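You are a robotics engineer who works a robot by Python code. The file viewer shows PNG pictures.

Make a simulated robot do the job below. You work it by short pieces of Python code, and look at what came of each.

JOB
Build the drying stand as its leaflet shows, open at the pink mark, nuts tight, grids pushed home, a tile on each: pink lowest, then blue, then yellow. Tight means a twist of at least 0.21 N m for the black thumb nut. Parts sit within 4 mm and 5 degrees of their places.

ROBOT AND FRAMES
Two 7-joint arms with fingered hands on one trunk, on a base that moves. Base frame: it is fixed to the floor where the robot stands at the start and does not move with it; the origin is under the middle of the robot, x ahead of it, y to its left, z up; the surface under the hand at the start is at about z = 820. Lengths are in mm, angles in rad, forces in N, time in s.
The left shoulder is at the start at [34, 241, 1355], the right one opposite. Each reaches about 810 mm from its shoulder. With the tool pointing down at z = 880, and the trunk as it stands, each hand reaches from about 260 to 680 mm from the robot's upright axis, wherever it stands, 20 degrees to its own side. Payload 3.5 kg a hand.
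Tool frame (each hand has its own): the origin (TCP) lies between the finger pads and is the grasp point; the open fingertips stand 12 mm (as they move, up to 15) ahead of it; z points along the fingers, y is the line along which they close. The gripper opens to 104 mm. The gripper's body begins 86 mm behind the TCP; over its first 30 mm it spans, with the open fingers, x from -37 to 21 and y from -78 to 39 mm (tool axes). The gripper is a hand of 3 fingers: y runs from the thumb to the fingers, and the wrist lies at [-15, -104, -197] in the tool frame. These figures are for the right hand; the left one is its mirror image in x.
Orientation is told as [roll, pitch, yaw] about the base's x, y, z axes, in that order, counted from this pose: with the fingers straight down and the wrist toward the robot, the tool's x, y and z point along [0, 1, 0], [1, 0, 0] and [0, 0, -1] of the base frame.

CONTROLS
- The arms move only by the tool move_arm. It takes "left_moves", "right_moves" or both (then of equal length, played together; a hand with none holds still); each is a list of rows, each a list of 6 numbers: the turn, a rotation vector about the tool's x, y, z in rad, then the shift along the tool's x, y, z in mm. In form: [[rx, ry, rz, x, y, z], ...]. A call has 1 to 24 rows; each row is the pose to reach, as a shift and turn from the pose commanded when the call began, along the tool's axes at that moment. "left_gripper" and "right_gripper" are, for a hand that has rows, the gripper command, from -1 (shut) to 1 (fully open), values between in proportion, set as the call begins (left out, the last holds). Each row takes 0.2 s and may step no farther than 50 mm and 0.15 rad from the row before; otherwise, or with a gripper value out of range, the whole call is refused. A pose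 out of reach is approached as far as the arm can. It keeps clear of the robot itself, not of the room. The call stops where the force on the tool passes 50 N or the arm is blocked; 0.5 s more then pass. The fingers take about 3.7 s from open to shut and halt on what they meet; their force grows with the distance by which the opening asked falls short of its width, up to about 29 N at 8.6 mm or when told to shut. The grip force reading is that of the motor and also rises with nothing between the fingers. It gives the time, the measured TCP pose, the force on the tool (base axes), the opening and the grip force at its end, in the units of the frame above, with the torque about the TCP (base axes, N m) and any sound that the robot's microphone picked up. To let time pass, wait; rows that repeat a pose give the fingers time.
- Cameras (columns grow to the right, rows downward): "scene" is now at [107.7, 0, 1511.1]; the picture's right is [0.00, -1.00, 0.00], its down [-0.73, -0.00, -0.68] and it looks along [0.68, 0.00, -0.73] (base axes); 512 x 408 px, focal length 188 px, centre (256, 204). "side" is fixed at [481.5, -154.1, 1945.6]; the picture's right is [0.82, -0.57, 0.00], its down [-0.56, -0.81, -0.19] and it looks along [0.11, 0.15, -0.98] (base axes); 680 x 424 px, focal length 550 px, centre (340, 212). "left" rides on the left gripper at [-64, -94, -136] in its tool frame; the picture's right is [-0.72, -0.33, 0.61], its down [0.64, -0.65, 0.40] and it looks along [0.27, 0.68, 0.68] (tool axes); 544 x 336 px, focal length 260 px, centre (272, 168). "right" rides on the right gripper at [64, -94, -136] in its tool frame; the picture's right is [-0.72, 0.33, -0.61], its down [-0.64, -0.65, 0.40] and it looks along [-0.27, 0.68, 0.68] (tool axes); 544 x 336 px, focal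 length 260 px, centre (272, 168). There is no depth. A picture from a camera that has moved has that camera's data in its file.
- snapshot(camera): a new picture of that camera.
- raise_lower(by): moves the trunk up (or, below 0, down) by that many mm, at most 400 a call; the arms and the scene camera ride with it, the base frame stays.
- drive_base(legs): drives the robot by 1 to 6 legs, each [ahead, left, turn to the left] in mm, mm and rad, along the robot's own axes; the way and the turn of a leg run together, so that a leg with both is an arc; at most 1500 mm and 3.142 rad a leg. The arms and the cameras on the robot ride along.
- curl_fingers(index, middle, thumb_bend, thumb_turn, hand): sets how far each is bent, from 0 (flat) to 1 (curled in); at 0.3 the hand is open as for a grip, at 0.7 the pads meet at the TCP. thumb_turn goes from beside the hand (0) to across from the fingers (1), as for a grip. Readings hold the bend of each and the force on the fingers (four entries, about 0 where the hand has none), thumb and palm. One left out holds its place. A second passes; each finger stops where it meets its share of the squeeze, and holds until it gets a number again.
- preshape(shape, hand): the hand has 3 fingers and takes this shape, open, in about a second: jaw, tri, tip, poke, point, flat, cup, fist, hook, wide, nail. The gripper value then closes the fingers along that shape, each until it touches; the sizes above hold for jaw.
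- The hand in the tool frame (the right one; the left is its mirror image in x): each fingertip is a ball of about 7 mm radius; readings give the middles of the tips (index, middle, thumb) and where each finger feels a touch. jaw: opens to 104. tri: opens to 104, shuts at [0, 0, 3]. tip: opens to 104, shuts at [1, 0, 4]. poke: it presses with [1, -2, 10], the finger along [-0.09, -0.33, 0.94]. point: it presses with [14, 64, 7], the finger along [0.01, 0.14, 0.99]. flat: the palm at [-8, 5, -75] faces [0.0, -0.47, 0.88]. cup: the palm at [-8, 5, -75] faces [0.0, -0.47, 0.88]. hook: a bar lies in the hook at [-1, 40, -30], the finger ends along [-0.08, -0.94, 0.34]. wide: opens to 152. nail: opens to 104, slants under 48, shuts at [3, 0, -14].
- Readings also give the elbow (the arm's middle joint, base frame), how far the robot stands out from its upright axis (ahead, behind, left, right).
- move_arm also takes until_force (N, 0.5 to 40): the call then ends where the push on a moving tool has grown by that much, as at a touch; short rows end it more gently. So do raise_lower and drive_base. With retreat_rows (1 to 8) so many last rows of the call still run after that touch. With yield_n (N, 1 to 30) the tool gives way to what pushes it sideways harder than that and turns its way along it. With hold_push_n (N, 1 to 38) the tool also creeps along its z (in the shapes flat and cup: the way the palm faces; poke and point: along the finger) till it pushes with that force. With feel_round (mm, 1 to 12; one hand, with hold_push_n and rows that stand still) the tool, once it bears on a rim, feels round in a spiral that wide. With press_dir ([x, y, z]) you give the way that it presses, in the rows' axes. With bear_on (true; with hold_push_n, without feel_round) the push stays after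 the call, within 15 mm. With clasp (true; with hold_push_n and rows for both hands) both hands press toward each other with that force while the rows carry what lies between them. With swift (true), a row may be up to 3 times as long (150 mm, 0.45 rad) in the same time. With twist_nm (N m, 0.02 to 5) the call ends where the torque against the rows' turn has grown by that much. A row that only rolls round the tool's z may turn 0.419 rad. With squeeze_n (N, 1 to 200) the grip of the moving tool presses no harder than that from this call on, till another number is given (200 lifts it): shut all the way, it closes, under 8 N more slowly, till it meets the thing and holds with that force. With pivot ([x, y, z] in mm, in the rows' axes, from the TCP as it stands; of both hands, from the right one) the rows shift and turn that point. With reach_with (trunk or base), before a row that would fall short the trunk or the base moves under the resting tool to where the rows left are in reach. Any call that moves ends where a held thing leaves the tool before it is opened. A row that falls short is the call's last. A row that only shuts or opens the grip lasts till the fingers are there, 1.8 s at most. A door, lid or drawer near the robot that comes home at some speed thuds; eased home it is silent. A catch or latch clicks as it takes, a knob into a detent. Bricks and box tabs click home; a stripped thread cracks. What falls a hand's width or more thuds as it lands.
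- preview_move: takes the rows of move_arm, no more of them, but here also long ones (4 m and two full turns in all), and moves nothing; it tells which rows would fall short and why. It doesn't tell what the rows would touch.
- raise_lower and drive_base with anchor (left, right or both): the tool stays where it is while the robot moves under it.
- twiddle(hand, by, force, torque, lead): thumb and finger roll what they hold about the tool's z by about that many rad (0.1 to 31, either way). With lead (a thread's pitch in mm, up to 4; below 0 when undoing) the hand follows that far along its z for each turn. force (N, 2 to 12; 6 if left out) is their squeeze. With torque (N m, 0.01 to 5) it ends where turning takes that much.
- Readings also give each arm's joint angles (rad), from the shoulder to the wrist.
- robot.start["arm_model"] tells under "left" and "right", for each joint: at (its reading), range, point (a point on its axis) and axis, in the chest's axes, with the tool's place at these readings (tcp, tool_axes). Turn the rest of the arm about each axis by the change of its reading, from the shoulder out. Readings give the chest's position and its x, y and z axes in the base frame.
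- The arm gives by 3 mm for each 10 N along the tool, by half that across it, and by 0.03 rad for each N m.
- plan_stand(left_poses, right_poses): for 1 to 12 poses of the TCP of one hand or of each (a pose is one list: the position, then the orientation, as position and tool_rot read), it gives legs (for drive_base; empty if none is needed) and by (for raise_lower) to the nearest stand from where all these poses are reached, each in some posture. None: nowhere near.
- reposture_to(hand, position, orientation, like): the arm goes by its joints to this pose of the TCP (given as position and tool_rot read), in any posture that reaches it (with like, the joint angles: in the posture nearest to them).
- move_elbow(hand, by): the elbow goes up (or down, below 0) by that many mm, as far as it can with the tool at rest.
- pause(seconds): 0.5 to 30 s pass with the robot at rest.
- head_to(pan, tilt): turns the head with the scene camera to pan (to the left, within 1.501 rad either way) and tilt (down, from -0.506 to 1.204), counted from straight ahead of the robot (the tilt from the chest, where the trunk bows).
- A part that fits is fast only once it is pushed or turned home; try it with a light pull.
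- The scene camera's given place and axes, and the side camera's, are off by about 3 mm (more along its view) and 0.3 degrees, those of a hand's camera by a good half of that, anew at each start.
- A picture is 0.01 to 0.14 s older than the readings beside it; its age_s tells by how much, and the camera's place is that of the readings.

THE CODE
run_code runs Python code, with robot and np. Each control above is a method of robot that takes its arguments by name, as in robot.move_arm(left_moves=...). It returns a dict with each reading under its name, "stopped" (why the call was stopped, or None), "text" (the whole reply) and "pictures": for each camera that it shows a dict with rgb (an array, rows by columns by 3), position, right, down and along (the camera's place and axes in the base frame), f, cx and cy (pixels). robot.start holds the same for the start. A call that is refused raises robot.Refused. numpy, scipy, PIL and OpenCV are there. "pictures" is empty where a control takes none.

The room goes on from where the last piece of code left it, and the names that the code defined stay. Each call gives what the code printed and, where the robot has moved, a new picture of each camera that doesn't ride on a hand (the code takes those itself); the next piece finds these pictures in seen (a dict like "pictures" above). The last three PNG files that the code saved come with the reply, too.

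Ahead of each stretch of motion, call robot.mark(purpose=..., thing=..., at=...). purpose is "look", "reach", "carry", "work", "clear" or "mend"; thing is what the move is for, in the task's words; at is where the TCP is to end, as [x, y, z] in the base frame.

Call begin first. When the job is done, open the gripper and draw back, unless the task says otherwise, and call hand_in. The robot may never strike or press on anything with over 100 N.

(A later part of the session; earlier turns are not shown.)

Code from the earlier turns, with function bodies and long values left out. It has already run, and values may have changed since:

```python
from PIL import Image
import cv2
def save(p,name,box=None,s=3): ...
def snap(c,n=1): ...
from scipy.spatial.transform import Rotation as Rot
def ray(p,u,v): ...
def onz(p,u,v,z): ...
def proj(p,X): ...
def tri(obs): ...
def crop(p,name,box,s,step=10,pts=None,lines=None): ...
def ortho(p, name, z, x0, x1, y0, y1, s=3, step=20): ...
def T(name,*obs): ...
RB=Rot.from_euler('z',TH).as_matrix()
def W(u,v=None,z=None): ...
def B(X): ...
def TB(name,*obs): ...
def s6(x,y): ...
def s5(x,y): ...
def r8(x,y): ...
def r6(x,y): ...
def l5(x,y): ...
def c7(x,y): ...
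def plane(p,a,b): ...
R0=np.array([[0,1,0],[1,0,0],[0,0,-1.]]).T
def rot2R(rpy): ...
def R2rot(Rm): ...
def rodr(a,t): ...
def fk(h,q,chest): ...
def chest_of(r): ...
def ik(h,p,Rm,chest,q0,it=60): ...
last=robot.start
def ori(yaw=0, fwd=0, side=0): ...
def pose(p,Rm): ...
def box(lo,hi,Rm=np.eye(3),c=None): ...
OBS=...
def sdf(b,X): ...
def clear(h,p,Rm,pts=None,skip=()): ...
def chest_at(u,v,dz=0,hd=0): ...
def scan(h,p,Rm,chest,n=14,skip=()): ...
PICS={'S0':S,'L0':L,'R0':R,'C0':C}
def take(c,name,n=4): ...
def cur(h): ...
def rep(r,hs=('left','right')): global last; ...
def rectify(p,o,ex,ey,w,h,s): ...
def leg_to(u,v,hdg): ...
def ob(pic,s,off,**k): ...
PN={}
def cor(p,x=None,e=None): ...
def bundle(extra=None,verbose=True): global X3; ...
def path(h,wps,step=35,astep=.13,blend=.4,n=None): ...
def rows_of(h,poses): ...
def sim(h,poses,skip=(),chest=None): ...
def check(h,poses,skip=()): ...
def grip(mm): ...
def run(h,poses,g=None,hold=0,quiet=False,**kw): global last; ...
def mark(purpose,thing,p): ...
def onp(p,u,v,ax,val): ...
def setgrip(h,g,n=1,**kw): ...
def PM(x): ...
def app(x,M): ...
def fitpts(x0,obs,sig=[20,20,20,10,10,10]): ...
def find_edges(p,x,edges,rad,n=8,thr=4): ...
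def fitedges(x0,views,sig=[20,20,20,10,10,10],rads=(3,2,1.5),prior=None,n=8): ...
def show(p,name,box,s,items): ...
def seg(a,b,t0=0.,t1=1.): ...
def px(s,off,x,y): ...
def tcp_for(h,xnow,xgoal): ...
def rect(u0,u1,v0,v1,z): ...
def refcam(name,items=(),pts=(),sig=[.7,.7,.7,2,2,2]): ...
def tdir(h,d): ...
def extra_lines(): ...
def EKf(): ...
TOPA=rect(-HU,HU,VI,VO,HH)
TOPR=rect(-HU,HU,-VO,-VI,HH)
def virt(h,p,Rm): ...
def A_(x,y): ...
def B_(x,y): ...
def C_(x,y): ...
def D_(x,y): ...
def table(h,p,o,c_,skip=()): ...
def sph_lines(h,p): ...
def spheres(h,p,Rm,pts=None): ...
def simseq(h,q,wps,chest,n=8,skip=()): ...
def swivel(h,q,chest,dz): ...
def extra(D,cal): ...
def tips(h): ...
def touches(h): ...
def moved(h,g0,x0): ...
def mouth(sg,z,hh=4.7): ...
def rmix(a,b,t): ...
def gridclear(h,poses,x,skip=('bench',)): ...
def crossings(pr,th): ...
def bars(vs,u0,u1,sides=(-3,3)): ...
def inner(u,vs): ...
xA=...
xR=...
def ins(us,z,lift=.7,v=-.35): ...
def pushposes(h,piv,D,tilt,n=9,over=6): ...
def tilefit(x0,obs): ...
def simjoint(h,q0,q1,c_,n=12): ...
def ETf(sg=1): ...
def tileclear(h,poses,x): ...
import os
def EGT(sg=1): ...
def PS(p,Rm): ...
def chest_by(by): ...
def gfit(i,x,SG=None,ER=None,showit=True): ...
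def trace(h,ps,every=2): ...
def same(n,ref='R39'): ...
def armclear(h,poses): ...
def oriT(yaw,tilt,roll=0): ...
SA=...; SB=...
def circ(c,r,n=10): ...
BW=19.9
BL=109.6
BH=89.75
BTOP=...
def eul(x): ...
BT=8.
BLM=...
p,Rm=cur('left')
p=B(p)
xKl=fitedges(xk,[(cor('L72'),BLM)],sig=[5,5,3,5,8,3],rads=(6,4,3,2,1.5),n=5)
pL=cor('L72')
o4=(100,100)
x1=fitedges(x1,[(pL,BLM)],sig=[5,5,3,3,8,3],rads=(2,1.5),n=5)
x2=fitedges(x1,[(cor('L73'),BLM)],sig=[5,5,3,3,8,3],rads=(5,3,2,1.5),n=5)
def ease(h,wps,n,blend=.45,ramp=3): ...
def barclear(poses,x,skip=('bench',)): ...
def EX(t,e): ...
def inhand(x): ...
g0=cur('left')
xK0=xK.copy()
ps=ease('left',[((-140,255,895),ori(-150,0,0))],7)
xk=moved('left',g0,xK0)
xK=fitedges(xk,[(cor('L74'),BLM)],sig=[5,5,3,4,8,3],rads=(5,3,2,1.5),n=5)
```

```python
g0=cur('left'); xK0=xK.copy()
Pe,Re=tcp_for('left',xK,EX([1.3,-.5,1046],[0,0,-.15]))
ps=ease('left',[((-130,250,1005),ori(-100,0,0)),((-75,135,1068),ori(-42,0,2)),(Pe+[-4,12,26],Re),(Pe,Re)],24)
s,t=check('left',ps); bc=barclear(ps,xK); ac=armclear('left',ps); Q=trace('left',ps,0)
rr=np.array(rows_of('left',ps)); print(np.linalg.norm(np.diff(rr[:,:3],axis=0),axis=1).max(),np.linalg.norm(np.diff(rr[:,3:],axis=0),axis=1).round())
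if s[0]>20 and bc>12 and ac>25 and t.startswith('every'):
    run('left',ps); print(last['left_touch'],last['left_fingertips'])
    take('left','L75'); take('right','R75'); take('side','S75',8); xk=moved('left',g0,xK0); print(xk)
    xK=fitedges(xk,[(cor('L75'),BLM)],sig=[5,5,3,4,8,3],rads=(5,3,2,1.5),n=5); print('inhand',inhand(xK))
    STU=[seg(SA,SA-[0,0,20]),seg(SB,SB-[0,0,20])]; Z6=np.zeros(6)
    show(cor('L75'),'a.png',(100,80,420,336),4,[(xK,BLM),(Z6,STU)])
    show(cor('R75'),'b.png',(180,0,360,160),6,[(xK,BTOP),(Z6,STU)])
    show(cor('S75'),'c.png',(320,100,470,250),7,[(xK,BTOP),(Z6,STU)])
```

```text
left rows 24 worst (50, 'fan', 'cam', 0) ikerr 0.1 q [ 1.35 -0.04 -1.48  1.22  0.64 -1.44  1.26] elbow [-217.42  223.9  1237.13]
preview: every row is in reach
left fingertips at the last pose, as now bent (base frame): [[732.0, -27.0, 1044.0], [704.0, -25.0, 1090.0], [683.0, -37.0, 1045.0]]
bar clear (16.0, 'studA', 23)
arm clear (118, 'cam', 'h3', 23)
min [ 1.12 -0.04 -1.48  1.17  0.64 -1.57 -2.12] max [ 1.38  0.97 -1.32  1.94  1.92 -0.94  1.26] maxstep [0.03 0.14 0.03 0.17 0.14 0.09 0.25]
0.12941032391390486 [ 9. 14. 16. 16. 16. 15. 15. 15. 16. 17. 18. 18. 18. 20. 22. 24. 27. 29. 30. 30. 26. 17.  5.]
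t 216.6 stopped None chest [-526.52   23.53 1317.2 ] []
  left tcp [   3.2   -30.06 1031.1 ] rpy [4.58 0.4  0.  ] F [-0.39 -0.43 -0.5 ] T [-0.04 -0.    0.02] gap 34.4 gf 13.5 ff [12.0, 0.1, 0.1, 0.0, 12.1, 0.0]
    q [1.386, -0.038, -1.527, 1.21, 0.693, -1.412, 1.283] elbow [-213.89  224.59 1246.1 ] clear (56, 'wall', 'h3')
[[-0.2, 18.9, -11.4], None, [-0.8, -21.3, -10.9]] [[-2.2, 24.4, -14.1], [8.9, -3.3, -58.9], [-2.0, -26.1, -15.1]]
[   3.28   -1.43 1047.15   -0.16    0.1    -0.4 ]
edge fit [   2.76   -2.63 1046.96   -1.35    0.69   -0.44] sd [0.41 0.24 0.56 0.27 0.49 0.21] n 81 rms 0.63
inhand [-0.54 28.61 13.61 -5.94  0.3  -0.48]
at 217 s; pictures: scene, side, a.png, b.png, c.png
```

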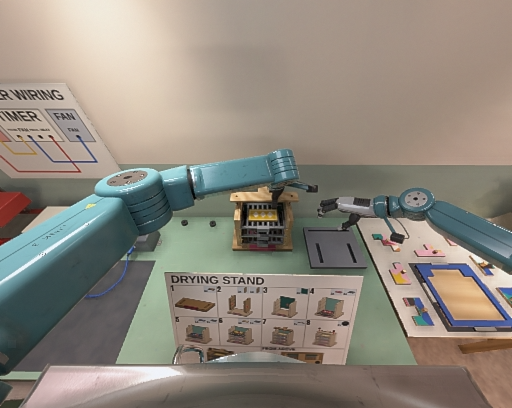

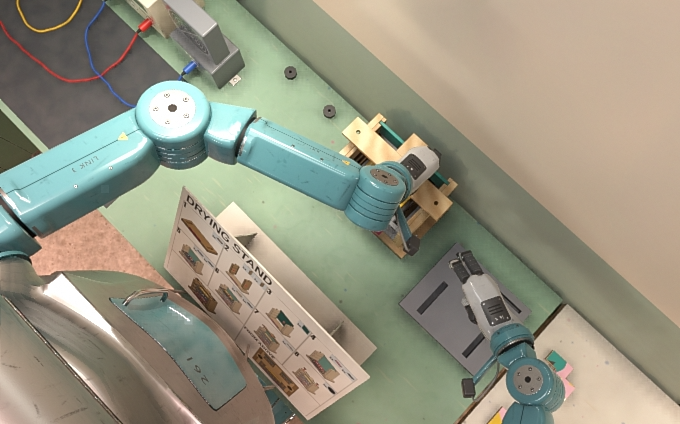

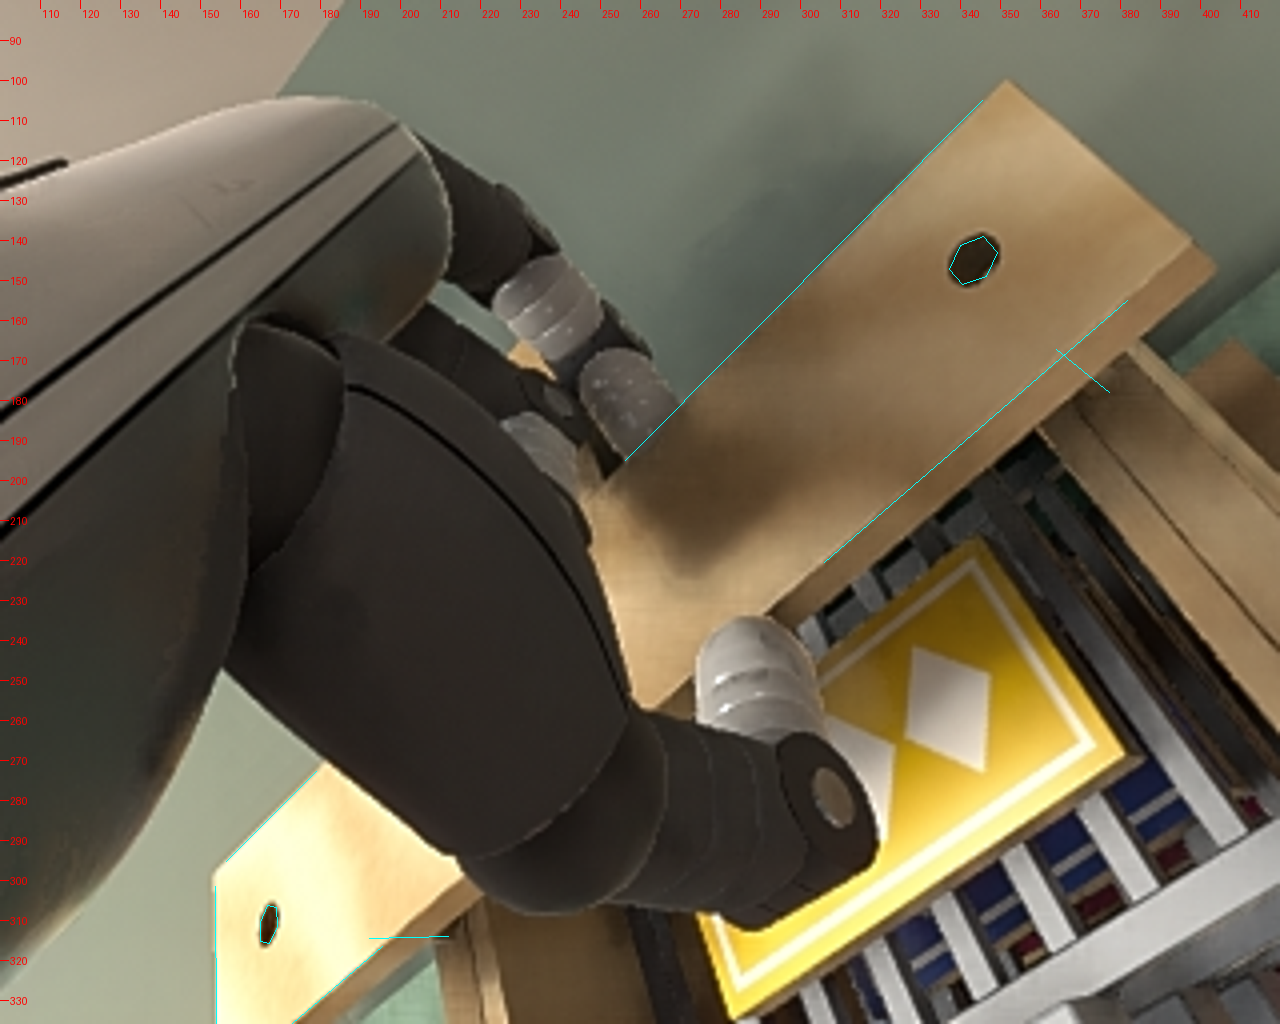

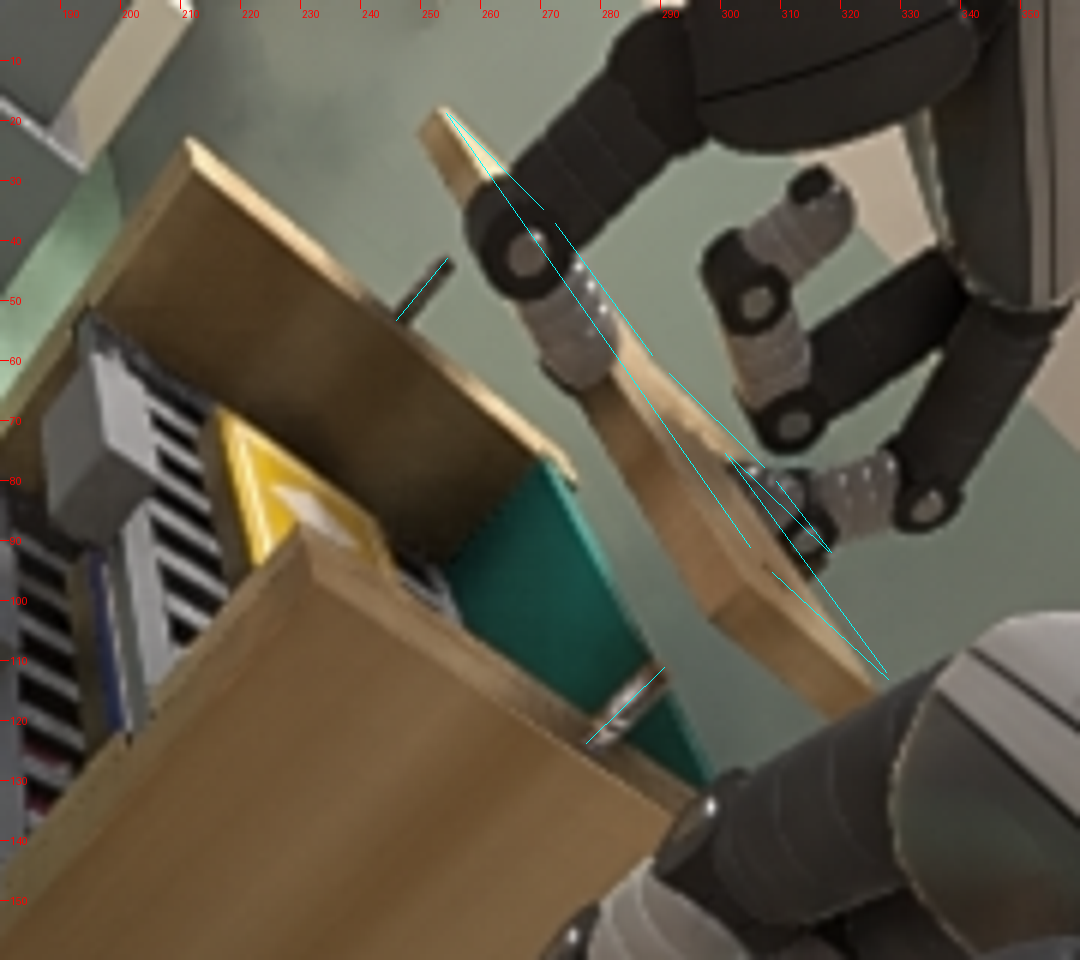

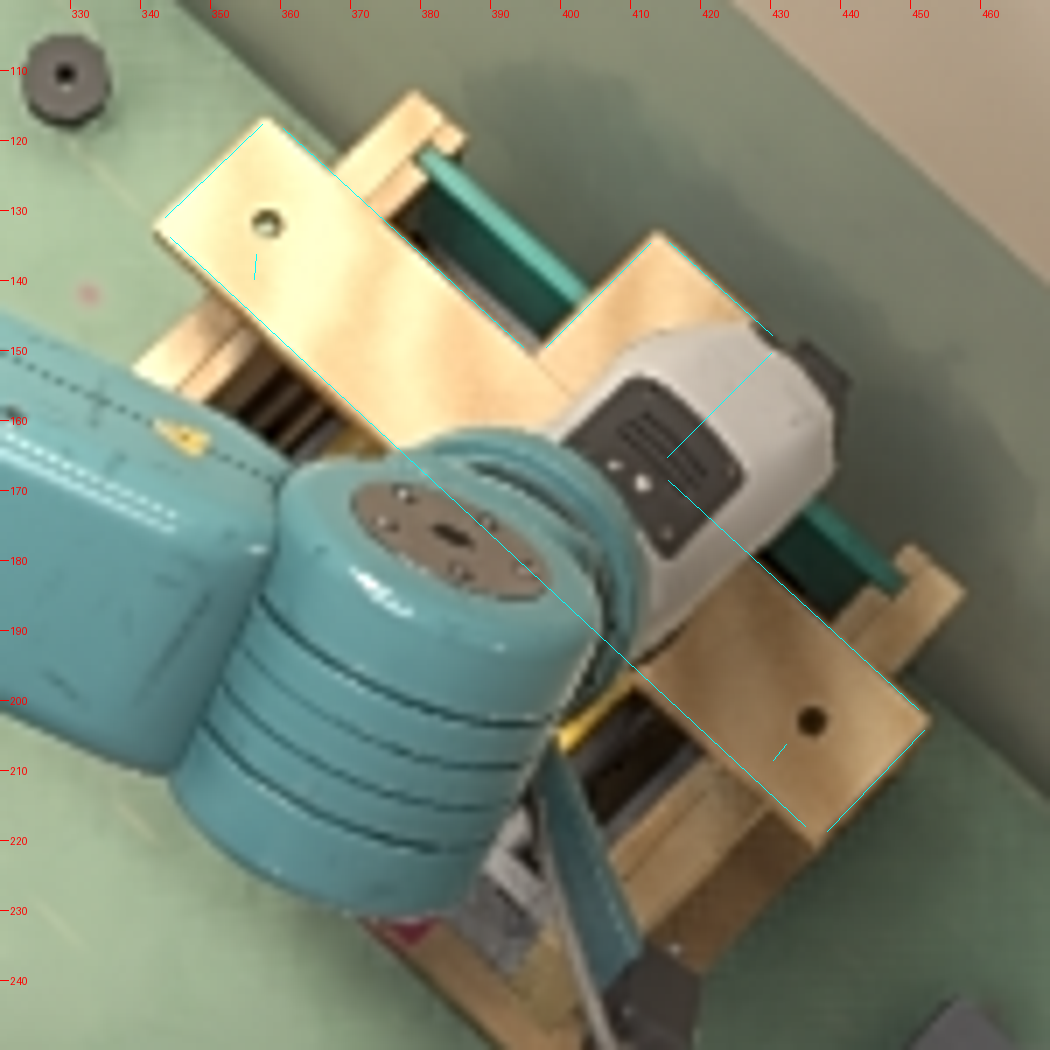

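```python
xA2=fitedges(xA,[(cor('S62'),TOPA)],sig=[2,2,.01,.01,.01,1],n=16); xR2=fitedges(xR,[(cor('S62'),TOPR)],sig=[2,2,.01,.01,.01,1],n=16)
ims=[]
for S_ in (SA,SB):
    c=proj(cor('S62'),W(S_)).round().astype(int); crop(cor('S62'),'t.png',(c[0]-10,c[1]-9,c[0]+10,c[1]+11),28,5,lines=[W(np.array(e)) for z in (1021.5,1001.5) for e in circ([S_[0],S_[1],z],3,16)]); ims.append(np.array(Image.open('t.png')))
ims2=[]
for S_ in (SA,SB):
    c=proj(cor('R75'),W(S_)).round().astype(int); crop(cor('R75'),'t.png',(c[0]-19,c[1]-9,c[0]+9,c[1]+19),20,5,lines=[W(np.array(e)) for z in (1021.5,1001.5) for e in circ([S_[0],S_[1],z],3,16)]); ims2.append(np.array(Image.open('t.png'))); print(c)
os.remove('t.png')
Image.fromarray(np.vstack([np.hstack(ims),np.hstack(ims2)])).save('a.png')
```

```text
edge fit [  1.88  89.39 843.19   0.     0.04  -0.16] sd [0.14 0.16 0.01 0.01 0.01 0.24] n 64 rms 0.28
edge fit [  1.98 -90.28 842.98   0.07  -0.04   0.01] sd [0.16 0.16 0.01 0.01 0.01 0.26] n 64 rms 0.27
[255  43]
[291 111]
at 217 s; pictures: a.png
```

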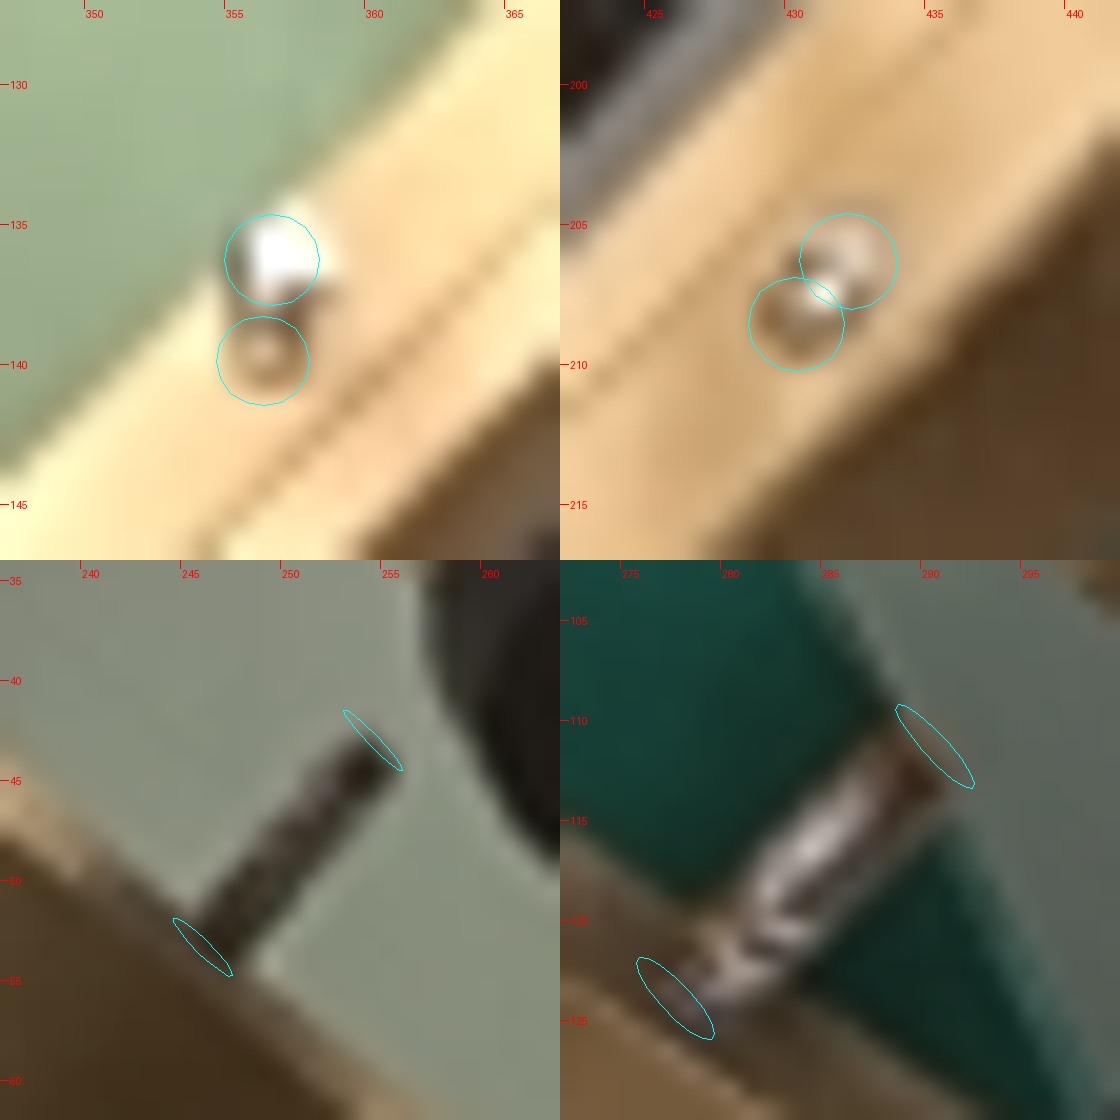

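```python
SA=np.array([1.9,89.4,1021.5]); SB=np.array([1.5,-90.25,1021.5]); STU=[seg(SA,SA-[0,0,20]),seg(SB,SB-[0,0,20])]
PN['R75']=np.zeros(6)
refcam('R75',[(xR2,[seg([-65.2,12.8,124],[-65.2,12.8,154]),seg([-60,12.8,158.5],[-15,12.8,158.5])]),(xA2,[seg([-60,5.6,158.5],[-10,5.6,158.5]),seg([15,5.6,158.5],[60,5.6,158.5])])],pts=[(SA,np.array([254.6,43.2])),(SA-[0,0,20],np.array([246.4,53.1])),(SB,np.array([290.6,111.4])),(SB-[0,0,20],np.array([278.2,123.5]))]*3,sig=[1,1,1,2,2,2])
BS=[seg([-BW,60,0],[-BW,105,0]),seg([BW,28,0],[BW,105,0]),seg([-17,BL,0],[17,BL,0]),seg([-17,-BL,0],[17,-BL,0]),seg([BW,-105,0],[BW,-55,0]),seg([-BW,-105,0],[-BW,-55,0])]
BR=[seg([-BW,-105,-BT],[-BW,-50,-BT]),seg([-17,-BL,-BT],[12,-BL,-BT]),seg([-BW,60,-BT],[-BW,105,-BT]),seg([-BW,65,0],[-BW,105,0]),seg([-BW,BL,-1.5],[-BW,BL,-6.5]),seg([BW,-105,0],[BW,-85,0])]
def blob(p,c,r=3.2):
    g=(p['rgb'].astype(float)/255).mean(2)**2.2; c=np.array(c,float)
    for k in range(4):
        y,x=np.mgrid[int(c[1])-6:int(c[1])+7,int(c[0])-6:int(c[0])+7]; d=np.hypot(x+.5-c[0],y+.5-c[1]); v=g[y,x]; bg=np.median(v[(d>r+.3)&(d<r+2)]); w=np.clip(bg*.85-v,0,bg*.5)*(d<r)
        c=np.array([((x+.5)*w).sum(),((y+.5)*w).sum()])/w.sum()
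    return c
def same(n,ref):
    for k in('position','right','down','along'): PICS[n][k]=PICS[ref][k]
    a=cv2.cvtColor(PICS[ref]['rgb'],cv2.COLOR_RGB2GRAY).astype(np.float32); b=cv2.cvtColor(PICS[n]['rgb'],cv2.COLOR_RGB2GRAY).astype(np.float32)
    sh=np.array([cv2.phaseCorrelate(a[y:y+60,x:x+60].copy(),b[y:y+60,x:x+60].copy(),cv2.createHanningWindow((60,60),cv2.CV_32F))[0] for x,y in[(150,70),(165,45),(125,100),(120,170)]]); m=np.median(sh,0); print('shift',sh.round(2).tolist())
    PN[n]=PN[ref]+np.r_[0,0,0,m[1],-m[0],0]/.3
def barfit(i,x):
    if f'S{i}' not in PICS: take('right',f'R{i}'); take('side',f'S{i}',8); same(f'R{i}','R75')
    x=fitedges(x,[(cor(f'S{i}'),BS),(cor(f'R{i}'),BR)],sig=[5,5,5,3,1.5,3],rads=(3,2,1.5),n=12)
    for nm,S_,y in(('A',SA,BH),('B',SB,-BH)):
        H=app(x,[0,y,0]); c=blob(cor(f'S{i}'),proj(cor(f'S{i}'),W(H))); Hb=B(onz(cor(f'S{i}'),c[0],c[1],H[2]))
        print(nm,'hole-stud by edges',(app(x,[0,y,-BT])-S_).round(2),'by hole',(Hb-S_)[:2].round(2))
    show(cor(f'R{i}'),'a.png',(200,0,350,150),7,[(x,BR),(Z6,STU)])
    show(cor(f'S{i}'),'b.png',(320,100,470,250),7,[(x,BS+circ([0,BH,0],3.5,12)+circ([0,-BH,0],3.5,12))])
    return x
xK=barfit(75,xK+[-.8,0,-1,0,0,0])
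```

```text
cam R75 [-0.49  3.98  0.22 13.11  1.42  7.36] n 28 rms 1.06
edge fit [   2.19   -2.65 1046.37    0.4    -0.52    0.18] sd [0.15 0.15 0.15 0.06 0.45 0.09] n 142 rms 0.48
A hole-stud by edges [ 0.07 -2.24 17.49] by hole [ 0.63 -1.95]
B hole-stud by edges [ 1.05 -2.09 16.24] by hole [ 1.44 -1.28]
at 217 s; pictures: a.png, b.png
```

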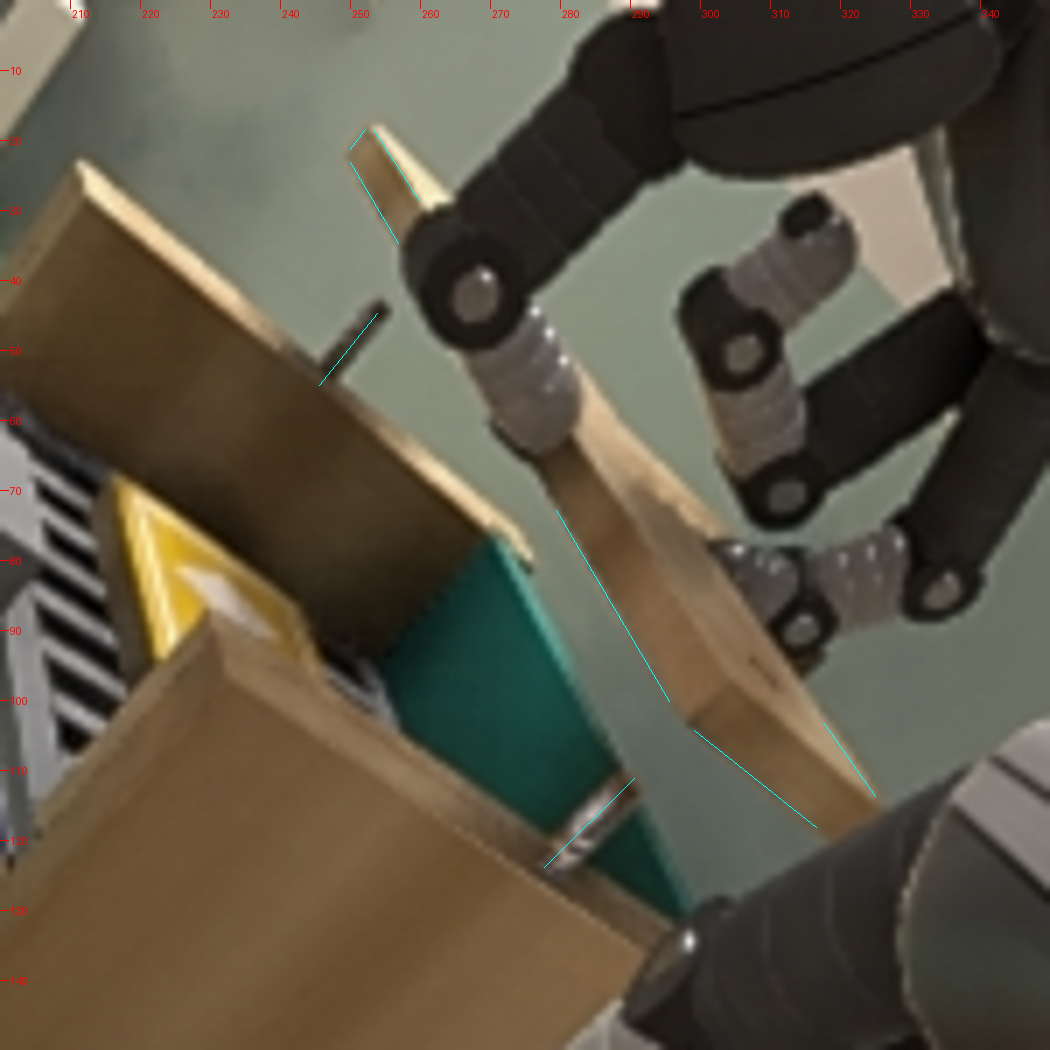

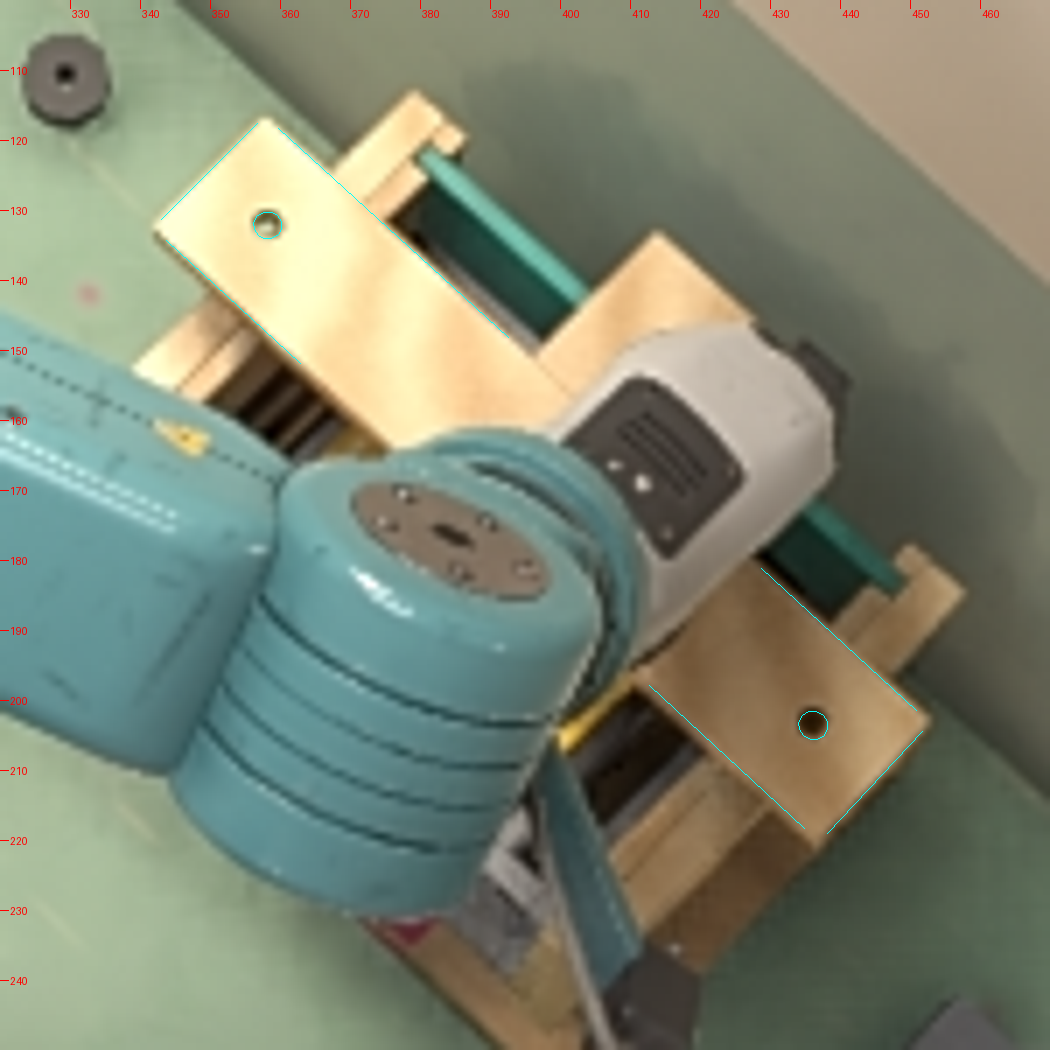

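```python
PN['R75']=np.zeros(6)
refcam('R75',[(xR2,[seg([-65.2,12.8,124],[-65.2,12.8,154])])],pts=[(SA,np.array([254.6,43.2])),(SA-[0,0,20],np.array([246.4,53.1])),(SB,np.array([290.6,111.4])),(SB-[0,0,20],np.array([278.2,123.5]))]*3+[(app(xA2,[-65.2,5.6,158.5]),px(7,(200,0),79,159)),(app(xR2,[-65.2,12.8,158.5]),px(7,(200,0),214,613))],sig=[1,1,1,2,2,2])
xK=barfit(75,xK)
xK[:2]+=[.2,.25]; g0=cur('left'); xK0=xK.copy()
SC=(SA+SB)/2; SY=-np.degrees(np.arctan2(SA[0]-SB[0],SA[1]-SB[1]))
def barto(zs,d=(0,0),dy=0): return [(W(a[0]),a[1]) for a in [tcp_for('left',xK,[SC[0]+d[0],SC[1]+d[1],z,0,0,SY+dy]) for z in zs]]
run('left',barto([1042,1036,1032.5]),until_force=3)
xk=moved('left',g0,xK0); print(xk)
xK=barfit(76,np.r_[SC[:2],1032.5,0,0,SY])
```

```text
cam R75 [ 0.07  0.26 -0.88 -0.68  0.09  0.21] n 8 rms 0.43
edge fit [   2.53   -2.13 1044.49   -0.48    1.13   -0.16] sd [0.19 0.2  0.14 0.06 0.43 0.12] n 143 rms 0.56
A hole-stud by edges [ 0.72 -1.85 14.24] by hole [ 1.52 -1.24]
B hole-stud by edges [ 0.62 -1.7  15.75] by hole [ 1.58 -1.27]
t 217.6 stopped None chest [-526.68   23.76 1317.2 ] []
  left tcp [   2.2  -26.9 1017.7] rpy [ 4.93 -0.52  0.66] F [ 0.24 -0.35 -0.1 ] T [-0.02  0.02  0.02] gap 34.4 gf 14.1 ff [12.0, 0.1, 0.1, 0.1, 12.0, 0.0]
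    q [1.363, -0.04, -1.546, 1.21, 0.654, -1.405, 1.311] elbow [-222.43  222.11 1239.4 ] clear (59, 'wall', 'h3')
[   1.21    1.18 1031.25   -0.13    0.15    0.41]
shift [[-0.09, 0.03], [-0.18, 0.05], [-0.2, 0.05], [-0.08, 0.12]]
edge fit [   1.5    -0.73 1032.42    0.02   -2.91    0.45] sd [0.12 0.16 0.11 0.07 0.34 0.08] n 141 rms 0.42
A hole-stud by edges [-0.71 -0.38  2.94] by hole [-0.73  0.66]
B hole-stud by edges [ 1.11 -0.22  2.92] by hole [1.48 0.18]
at 218 s; pictures: scene, side, a.png, b.png
```

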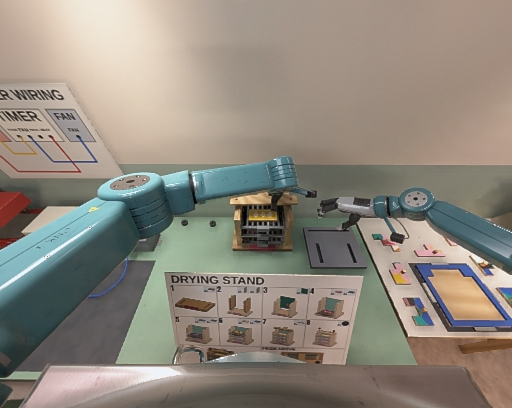

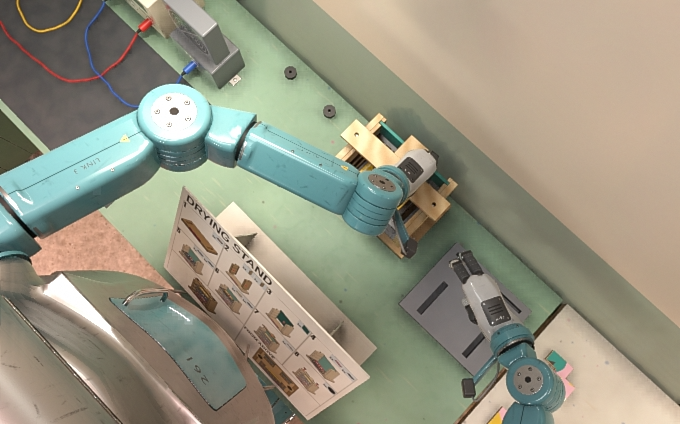

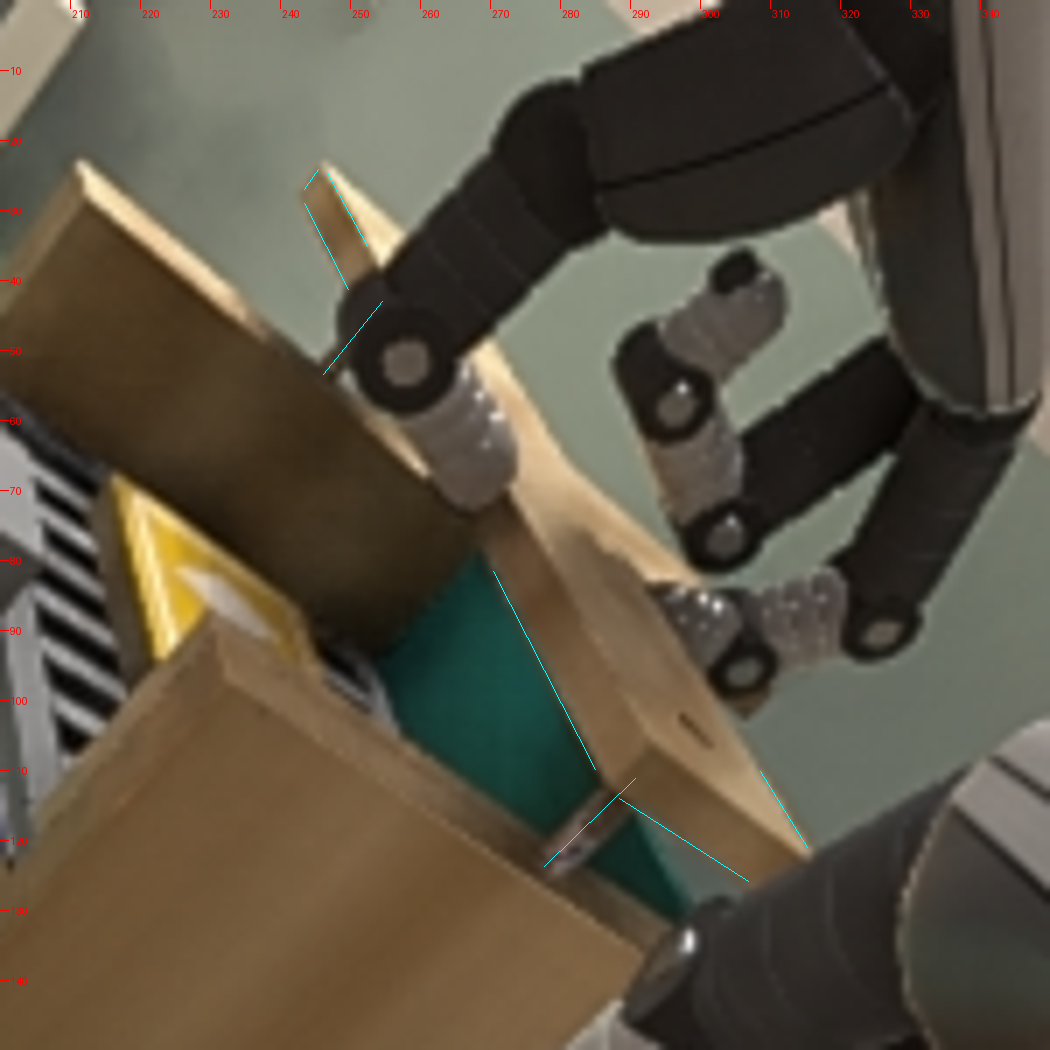

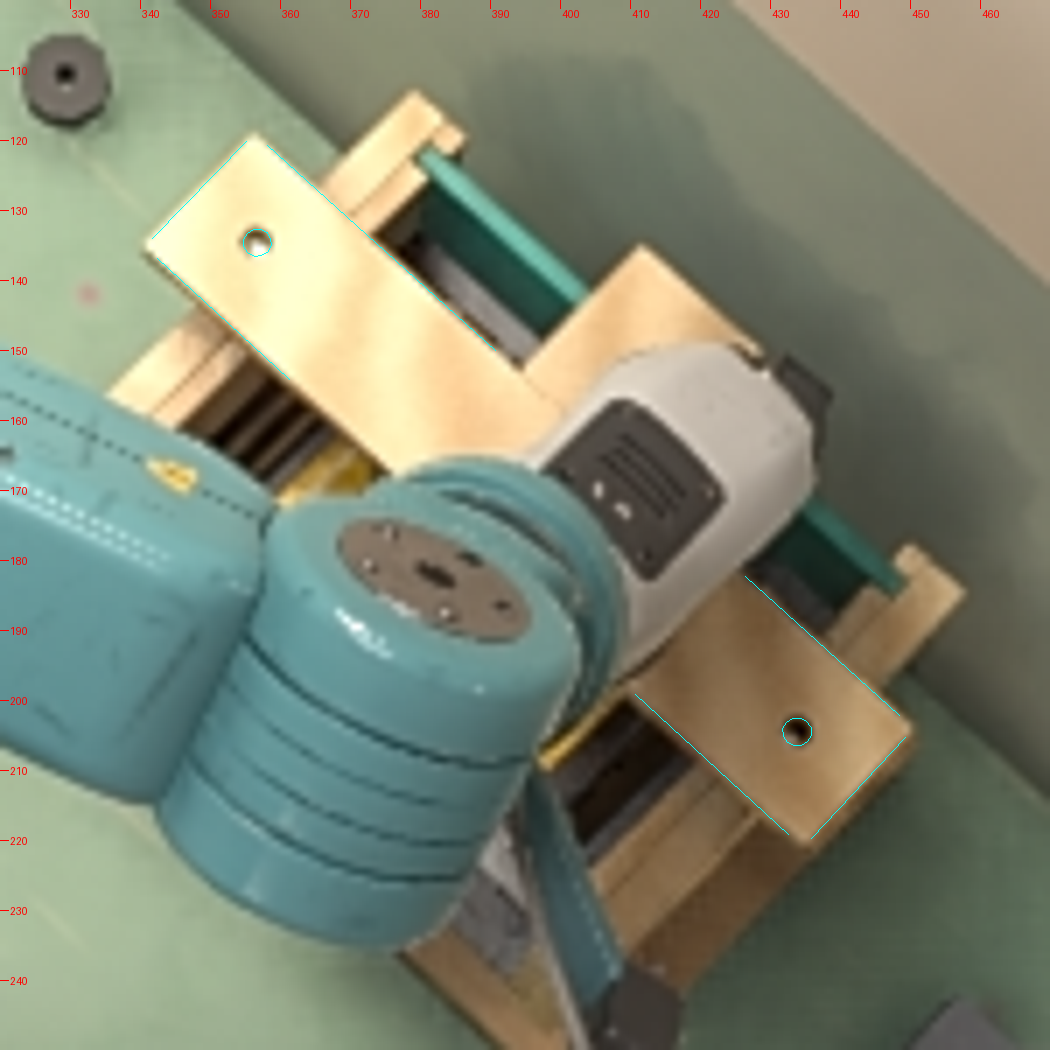

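```python
xK=np.array([1.75,-.4,1032.4,0,-1.3,.5]); g0=cur('left'); xK0=xK.copy()
run('left',barto([1031.3,1030.5]),until_force=3)
xk=moved('left',g0,xK0); print(xk)
xK=barfit(77,np.r_[SC[:2],1030.5,0,0,SY])
```

```text
t 218.2 stopped None chest [-526.58   23.74 1317.2 ] []
  left tcp [   2.94  -28.28 1016.9 ] rpy [ 4.93  0.37 -0.34] F [ 0.12 -0.94 -0.5 ] T [-0.03  0.01 -0.02] gap 34.4 gf 13.7 ff [12.0, 0.0, 0.0, 0.0, 12.0, 0.0]
    q [1.361, -0.04, -1.539, 1.199, 0.672, -1.395, 1.283] elbow [-222.43  222.11 1239.4 ] clear (56, 'wall', 'h3')
[   3.17   -1.77 1031.6    -0.01   -0.33   -0.42]
shift [[-0.07, -0.08], [-0.1, 0.09], [-0.03, -0.03], [-0.09, 0.13]]
edge fit [   1.89   -0.94 1031.08   -0.1    -1.78   -0.29] sd [0.12 0.18 0.12 0.07 0.34 0.08] n 139 rms 0.46
A hole-stud by edges [ 0.7  -0.6   1.44] by hole [1.03 0.46]
B hole-stud by edges [ 0.18 -0.45  1.74] by hole [ 0.34 -0.2 ]
at 218 s; pictures: scene, side, a.png, b.png
```

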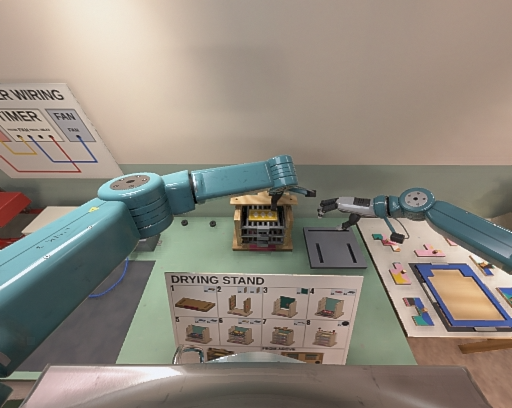

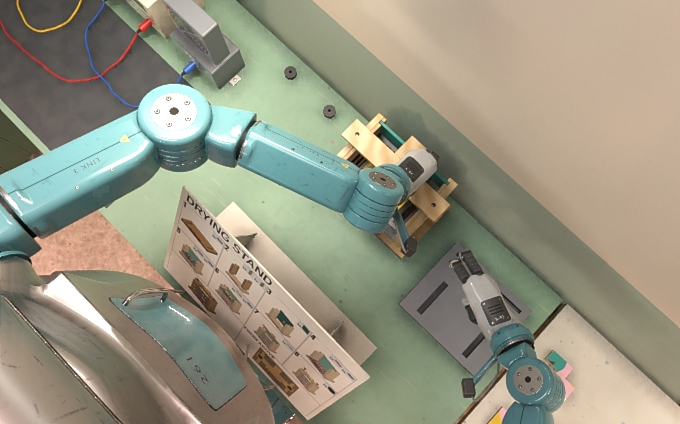

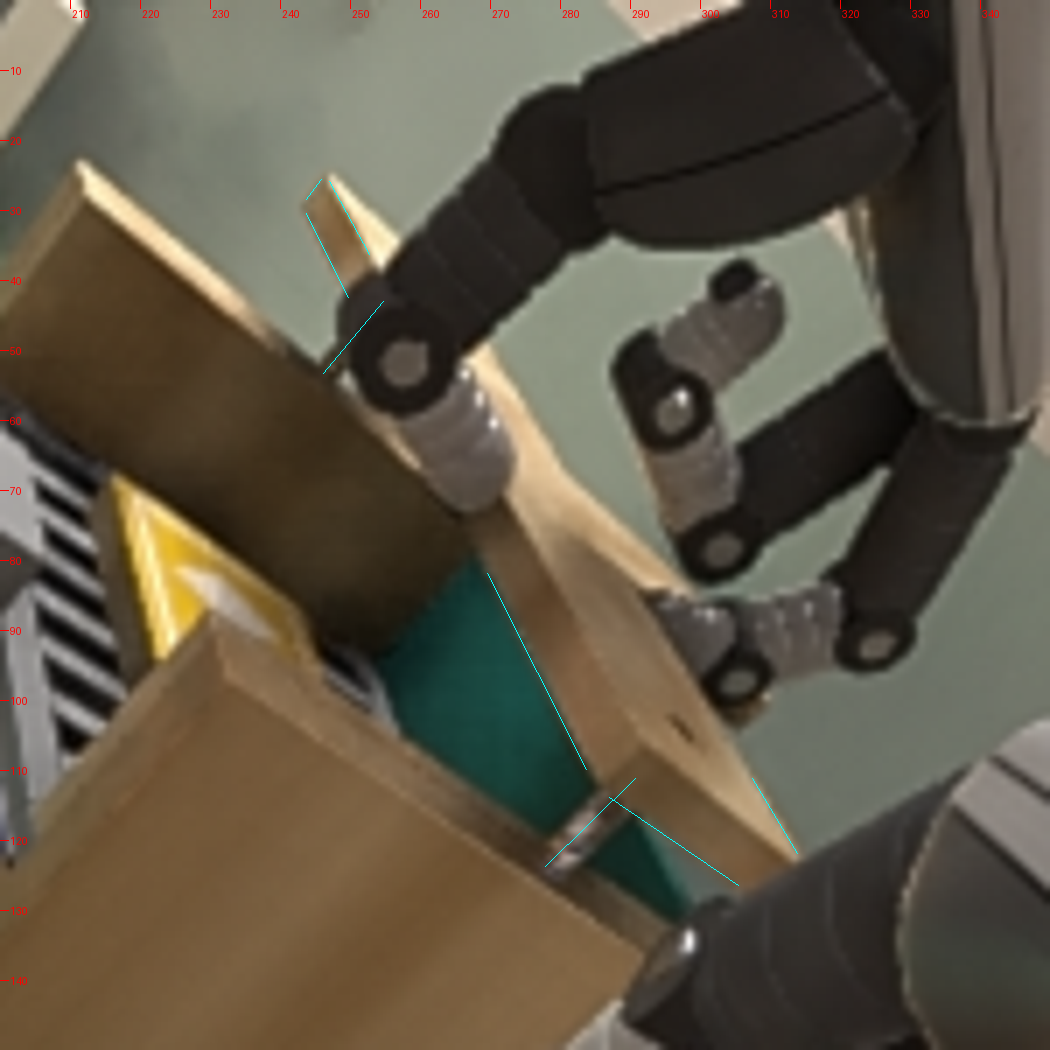

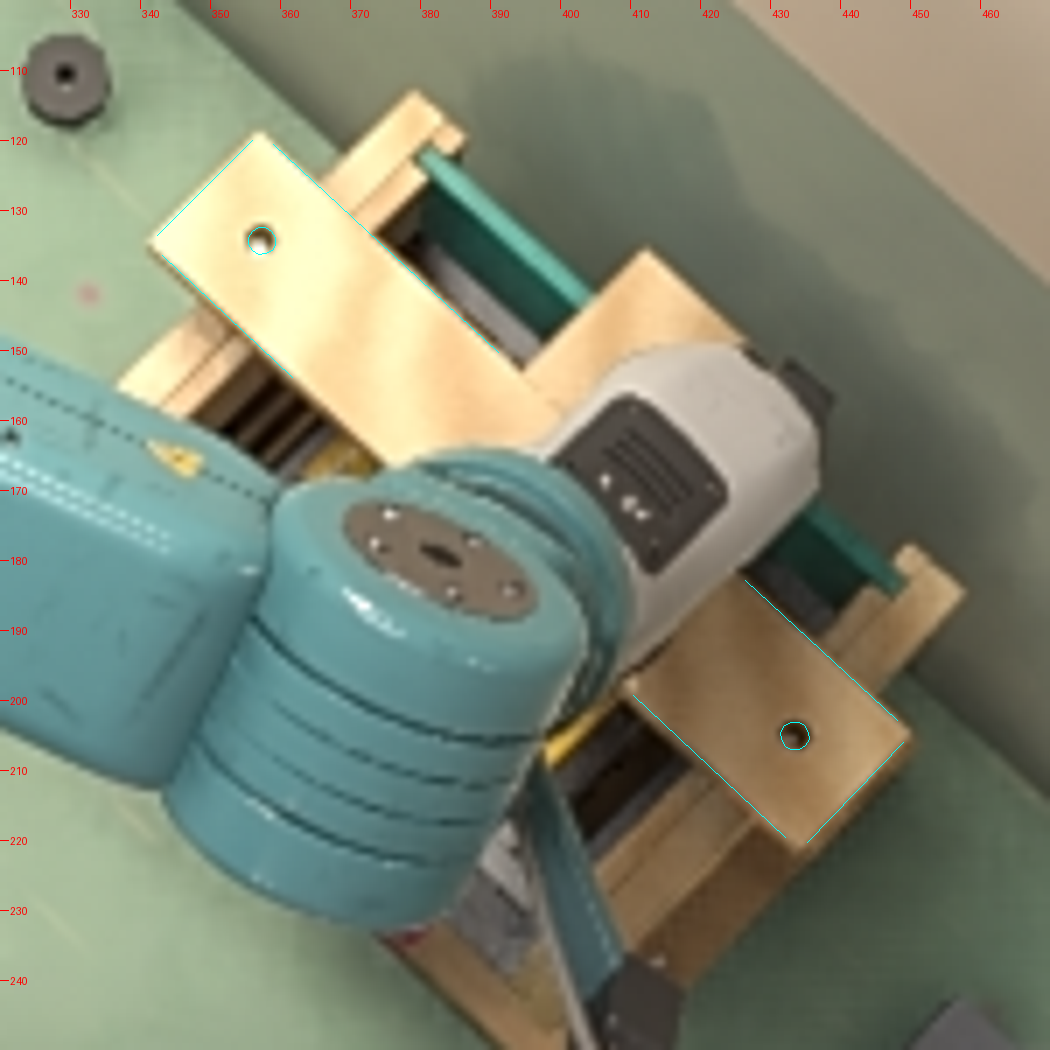

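```python
xK=np.array([2.08,-.8,1031.1,-.05,-.4,-.28]); g0=cur('left'); xK0=xK.copy()
run('left',barto([1030.3,1029,1027.5,1026,1024.5]),until_force=2)
xk=moved('left',g0,xK0); print(xk, last['left_touch'])
xK=barfit(78,np.r_[SC[:2],xk[2],0,-1,SY])
```

```text
t 219.6 stopped None chest [-526.58   23.74 1317.2 ] []
  left tcp [   1.12  -28.22 1009.7 ] rpy [ 4.87  0.84 -0.32] F [-0.63  0.43 -0.8 ] T [ 0.    0.   -0.01] gap 34.4 gf 14.2 ff [11.9, 0.0, 0.0, 0.1, 11.9, 0.0]
    q [1.349, -0.042, -1.541, 1.185, 0.67, -1.384, 1.279] elbow [-220.08  222.66 1233.5 ] clear (58, 'wall', 'h3')
[   0.34   -0.73 1023.88   -0.11    0.06   -0.22] [[0.1, 19.0, -11.3], None, [-1.4, -21.0, -11.9]]
shift [[-0.1, 0.05], [-0.15, 0.13], [-0.12, -0.0], [-0.08, 0.19]]
edge fit [   1.27   -0.66 1024.23   -0.12   -1.57   -0.2 ] sd [0.13 0.16 0.12 0.07 0.34 0.08] n 142 rms 0.47
A hole-stud by edges [-0.1  -0.33 -5.45] by hole [-1.1   1.14]
B hole-stud by edges [-0.33 -0.17 -5.08] by hole [-0.31  0.4 ]
at 220 s; pictures: scene, side, a.png, b.png
```

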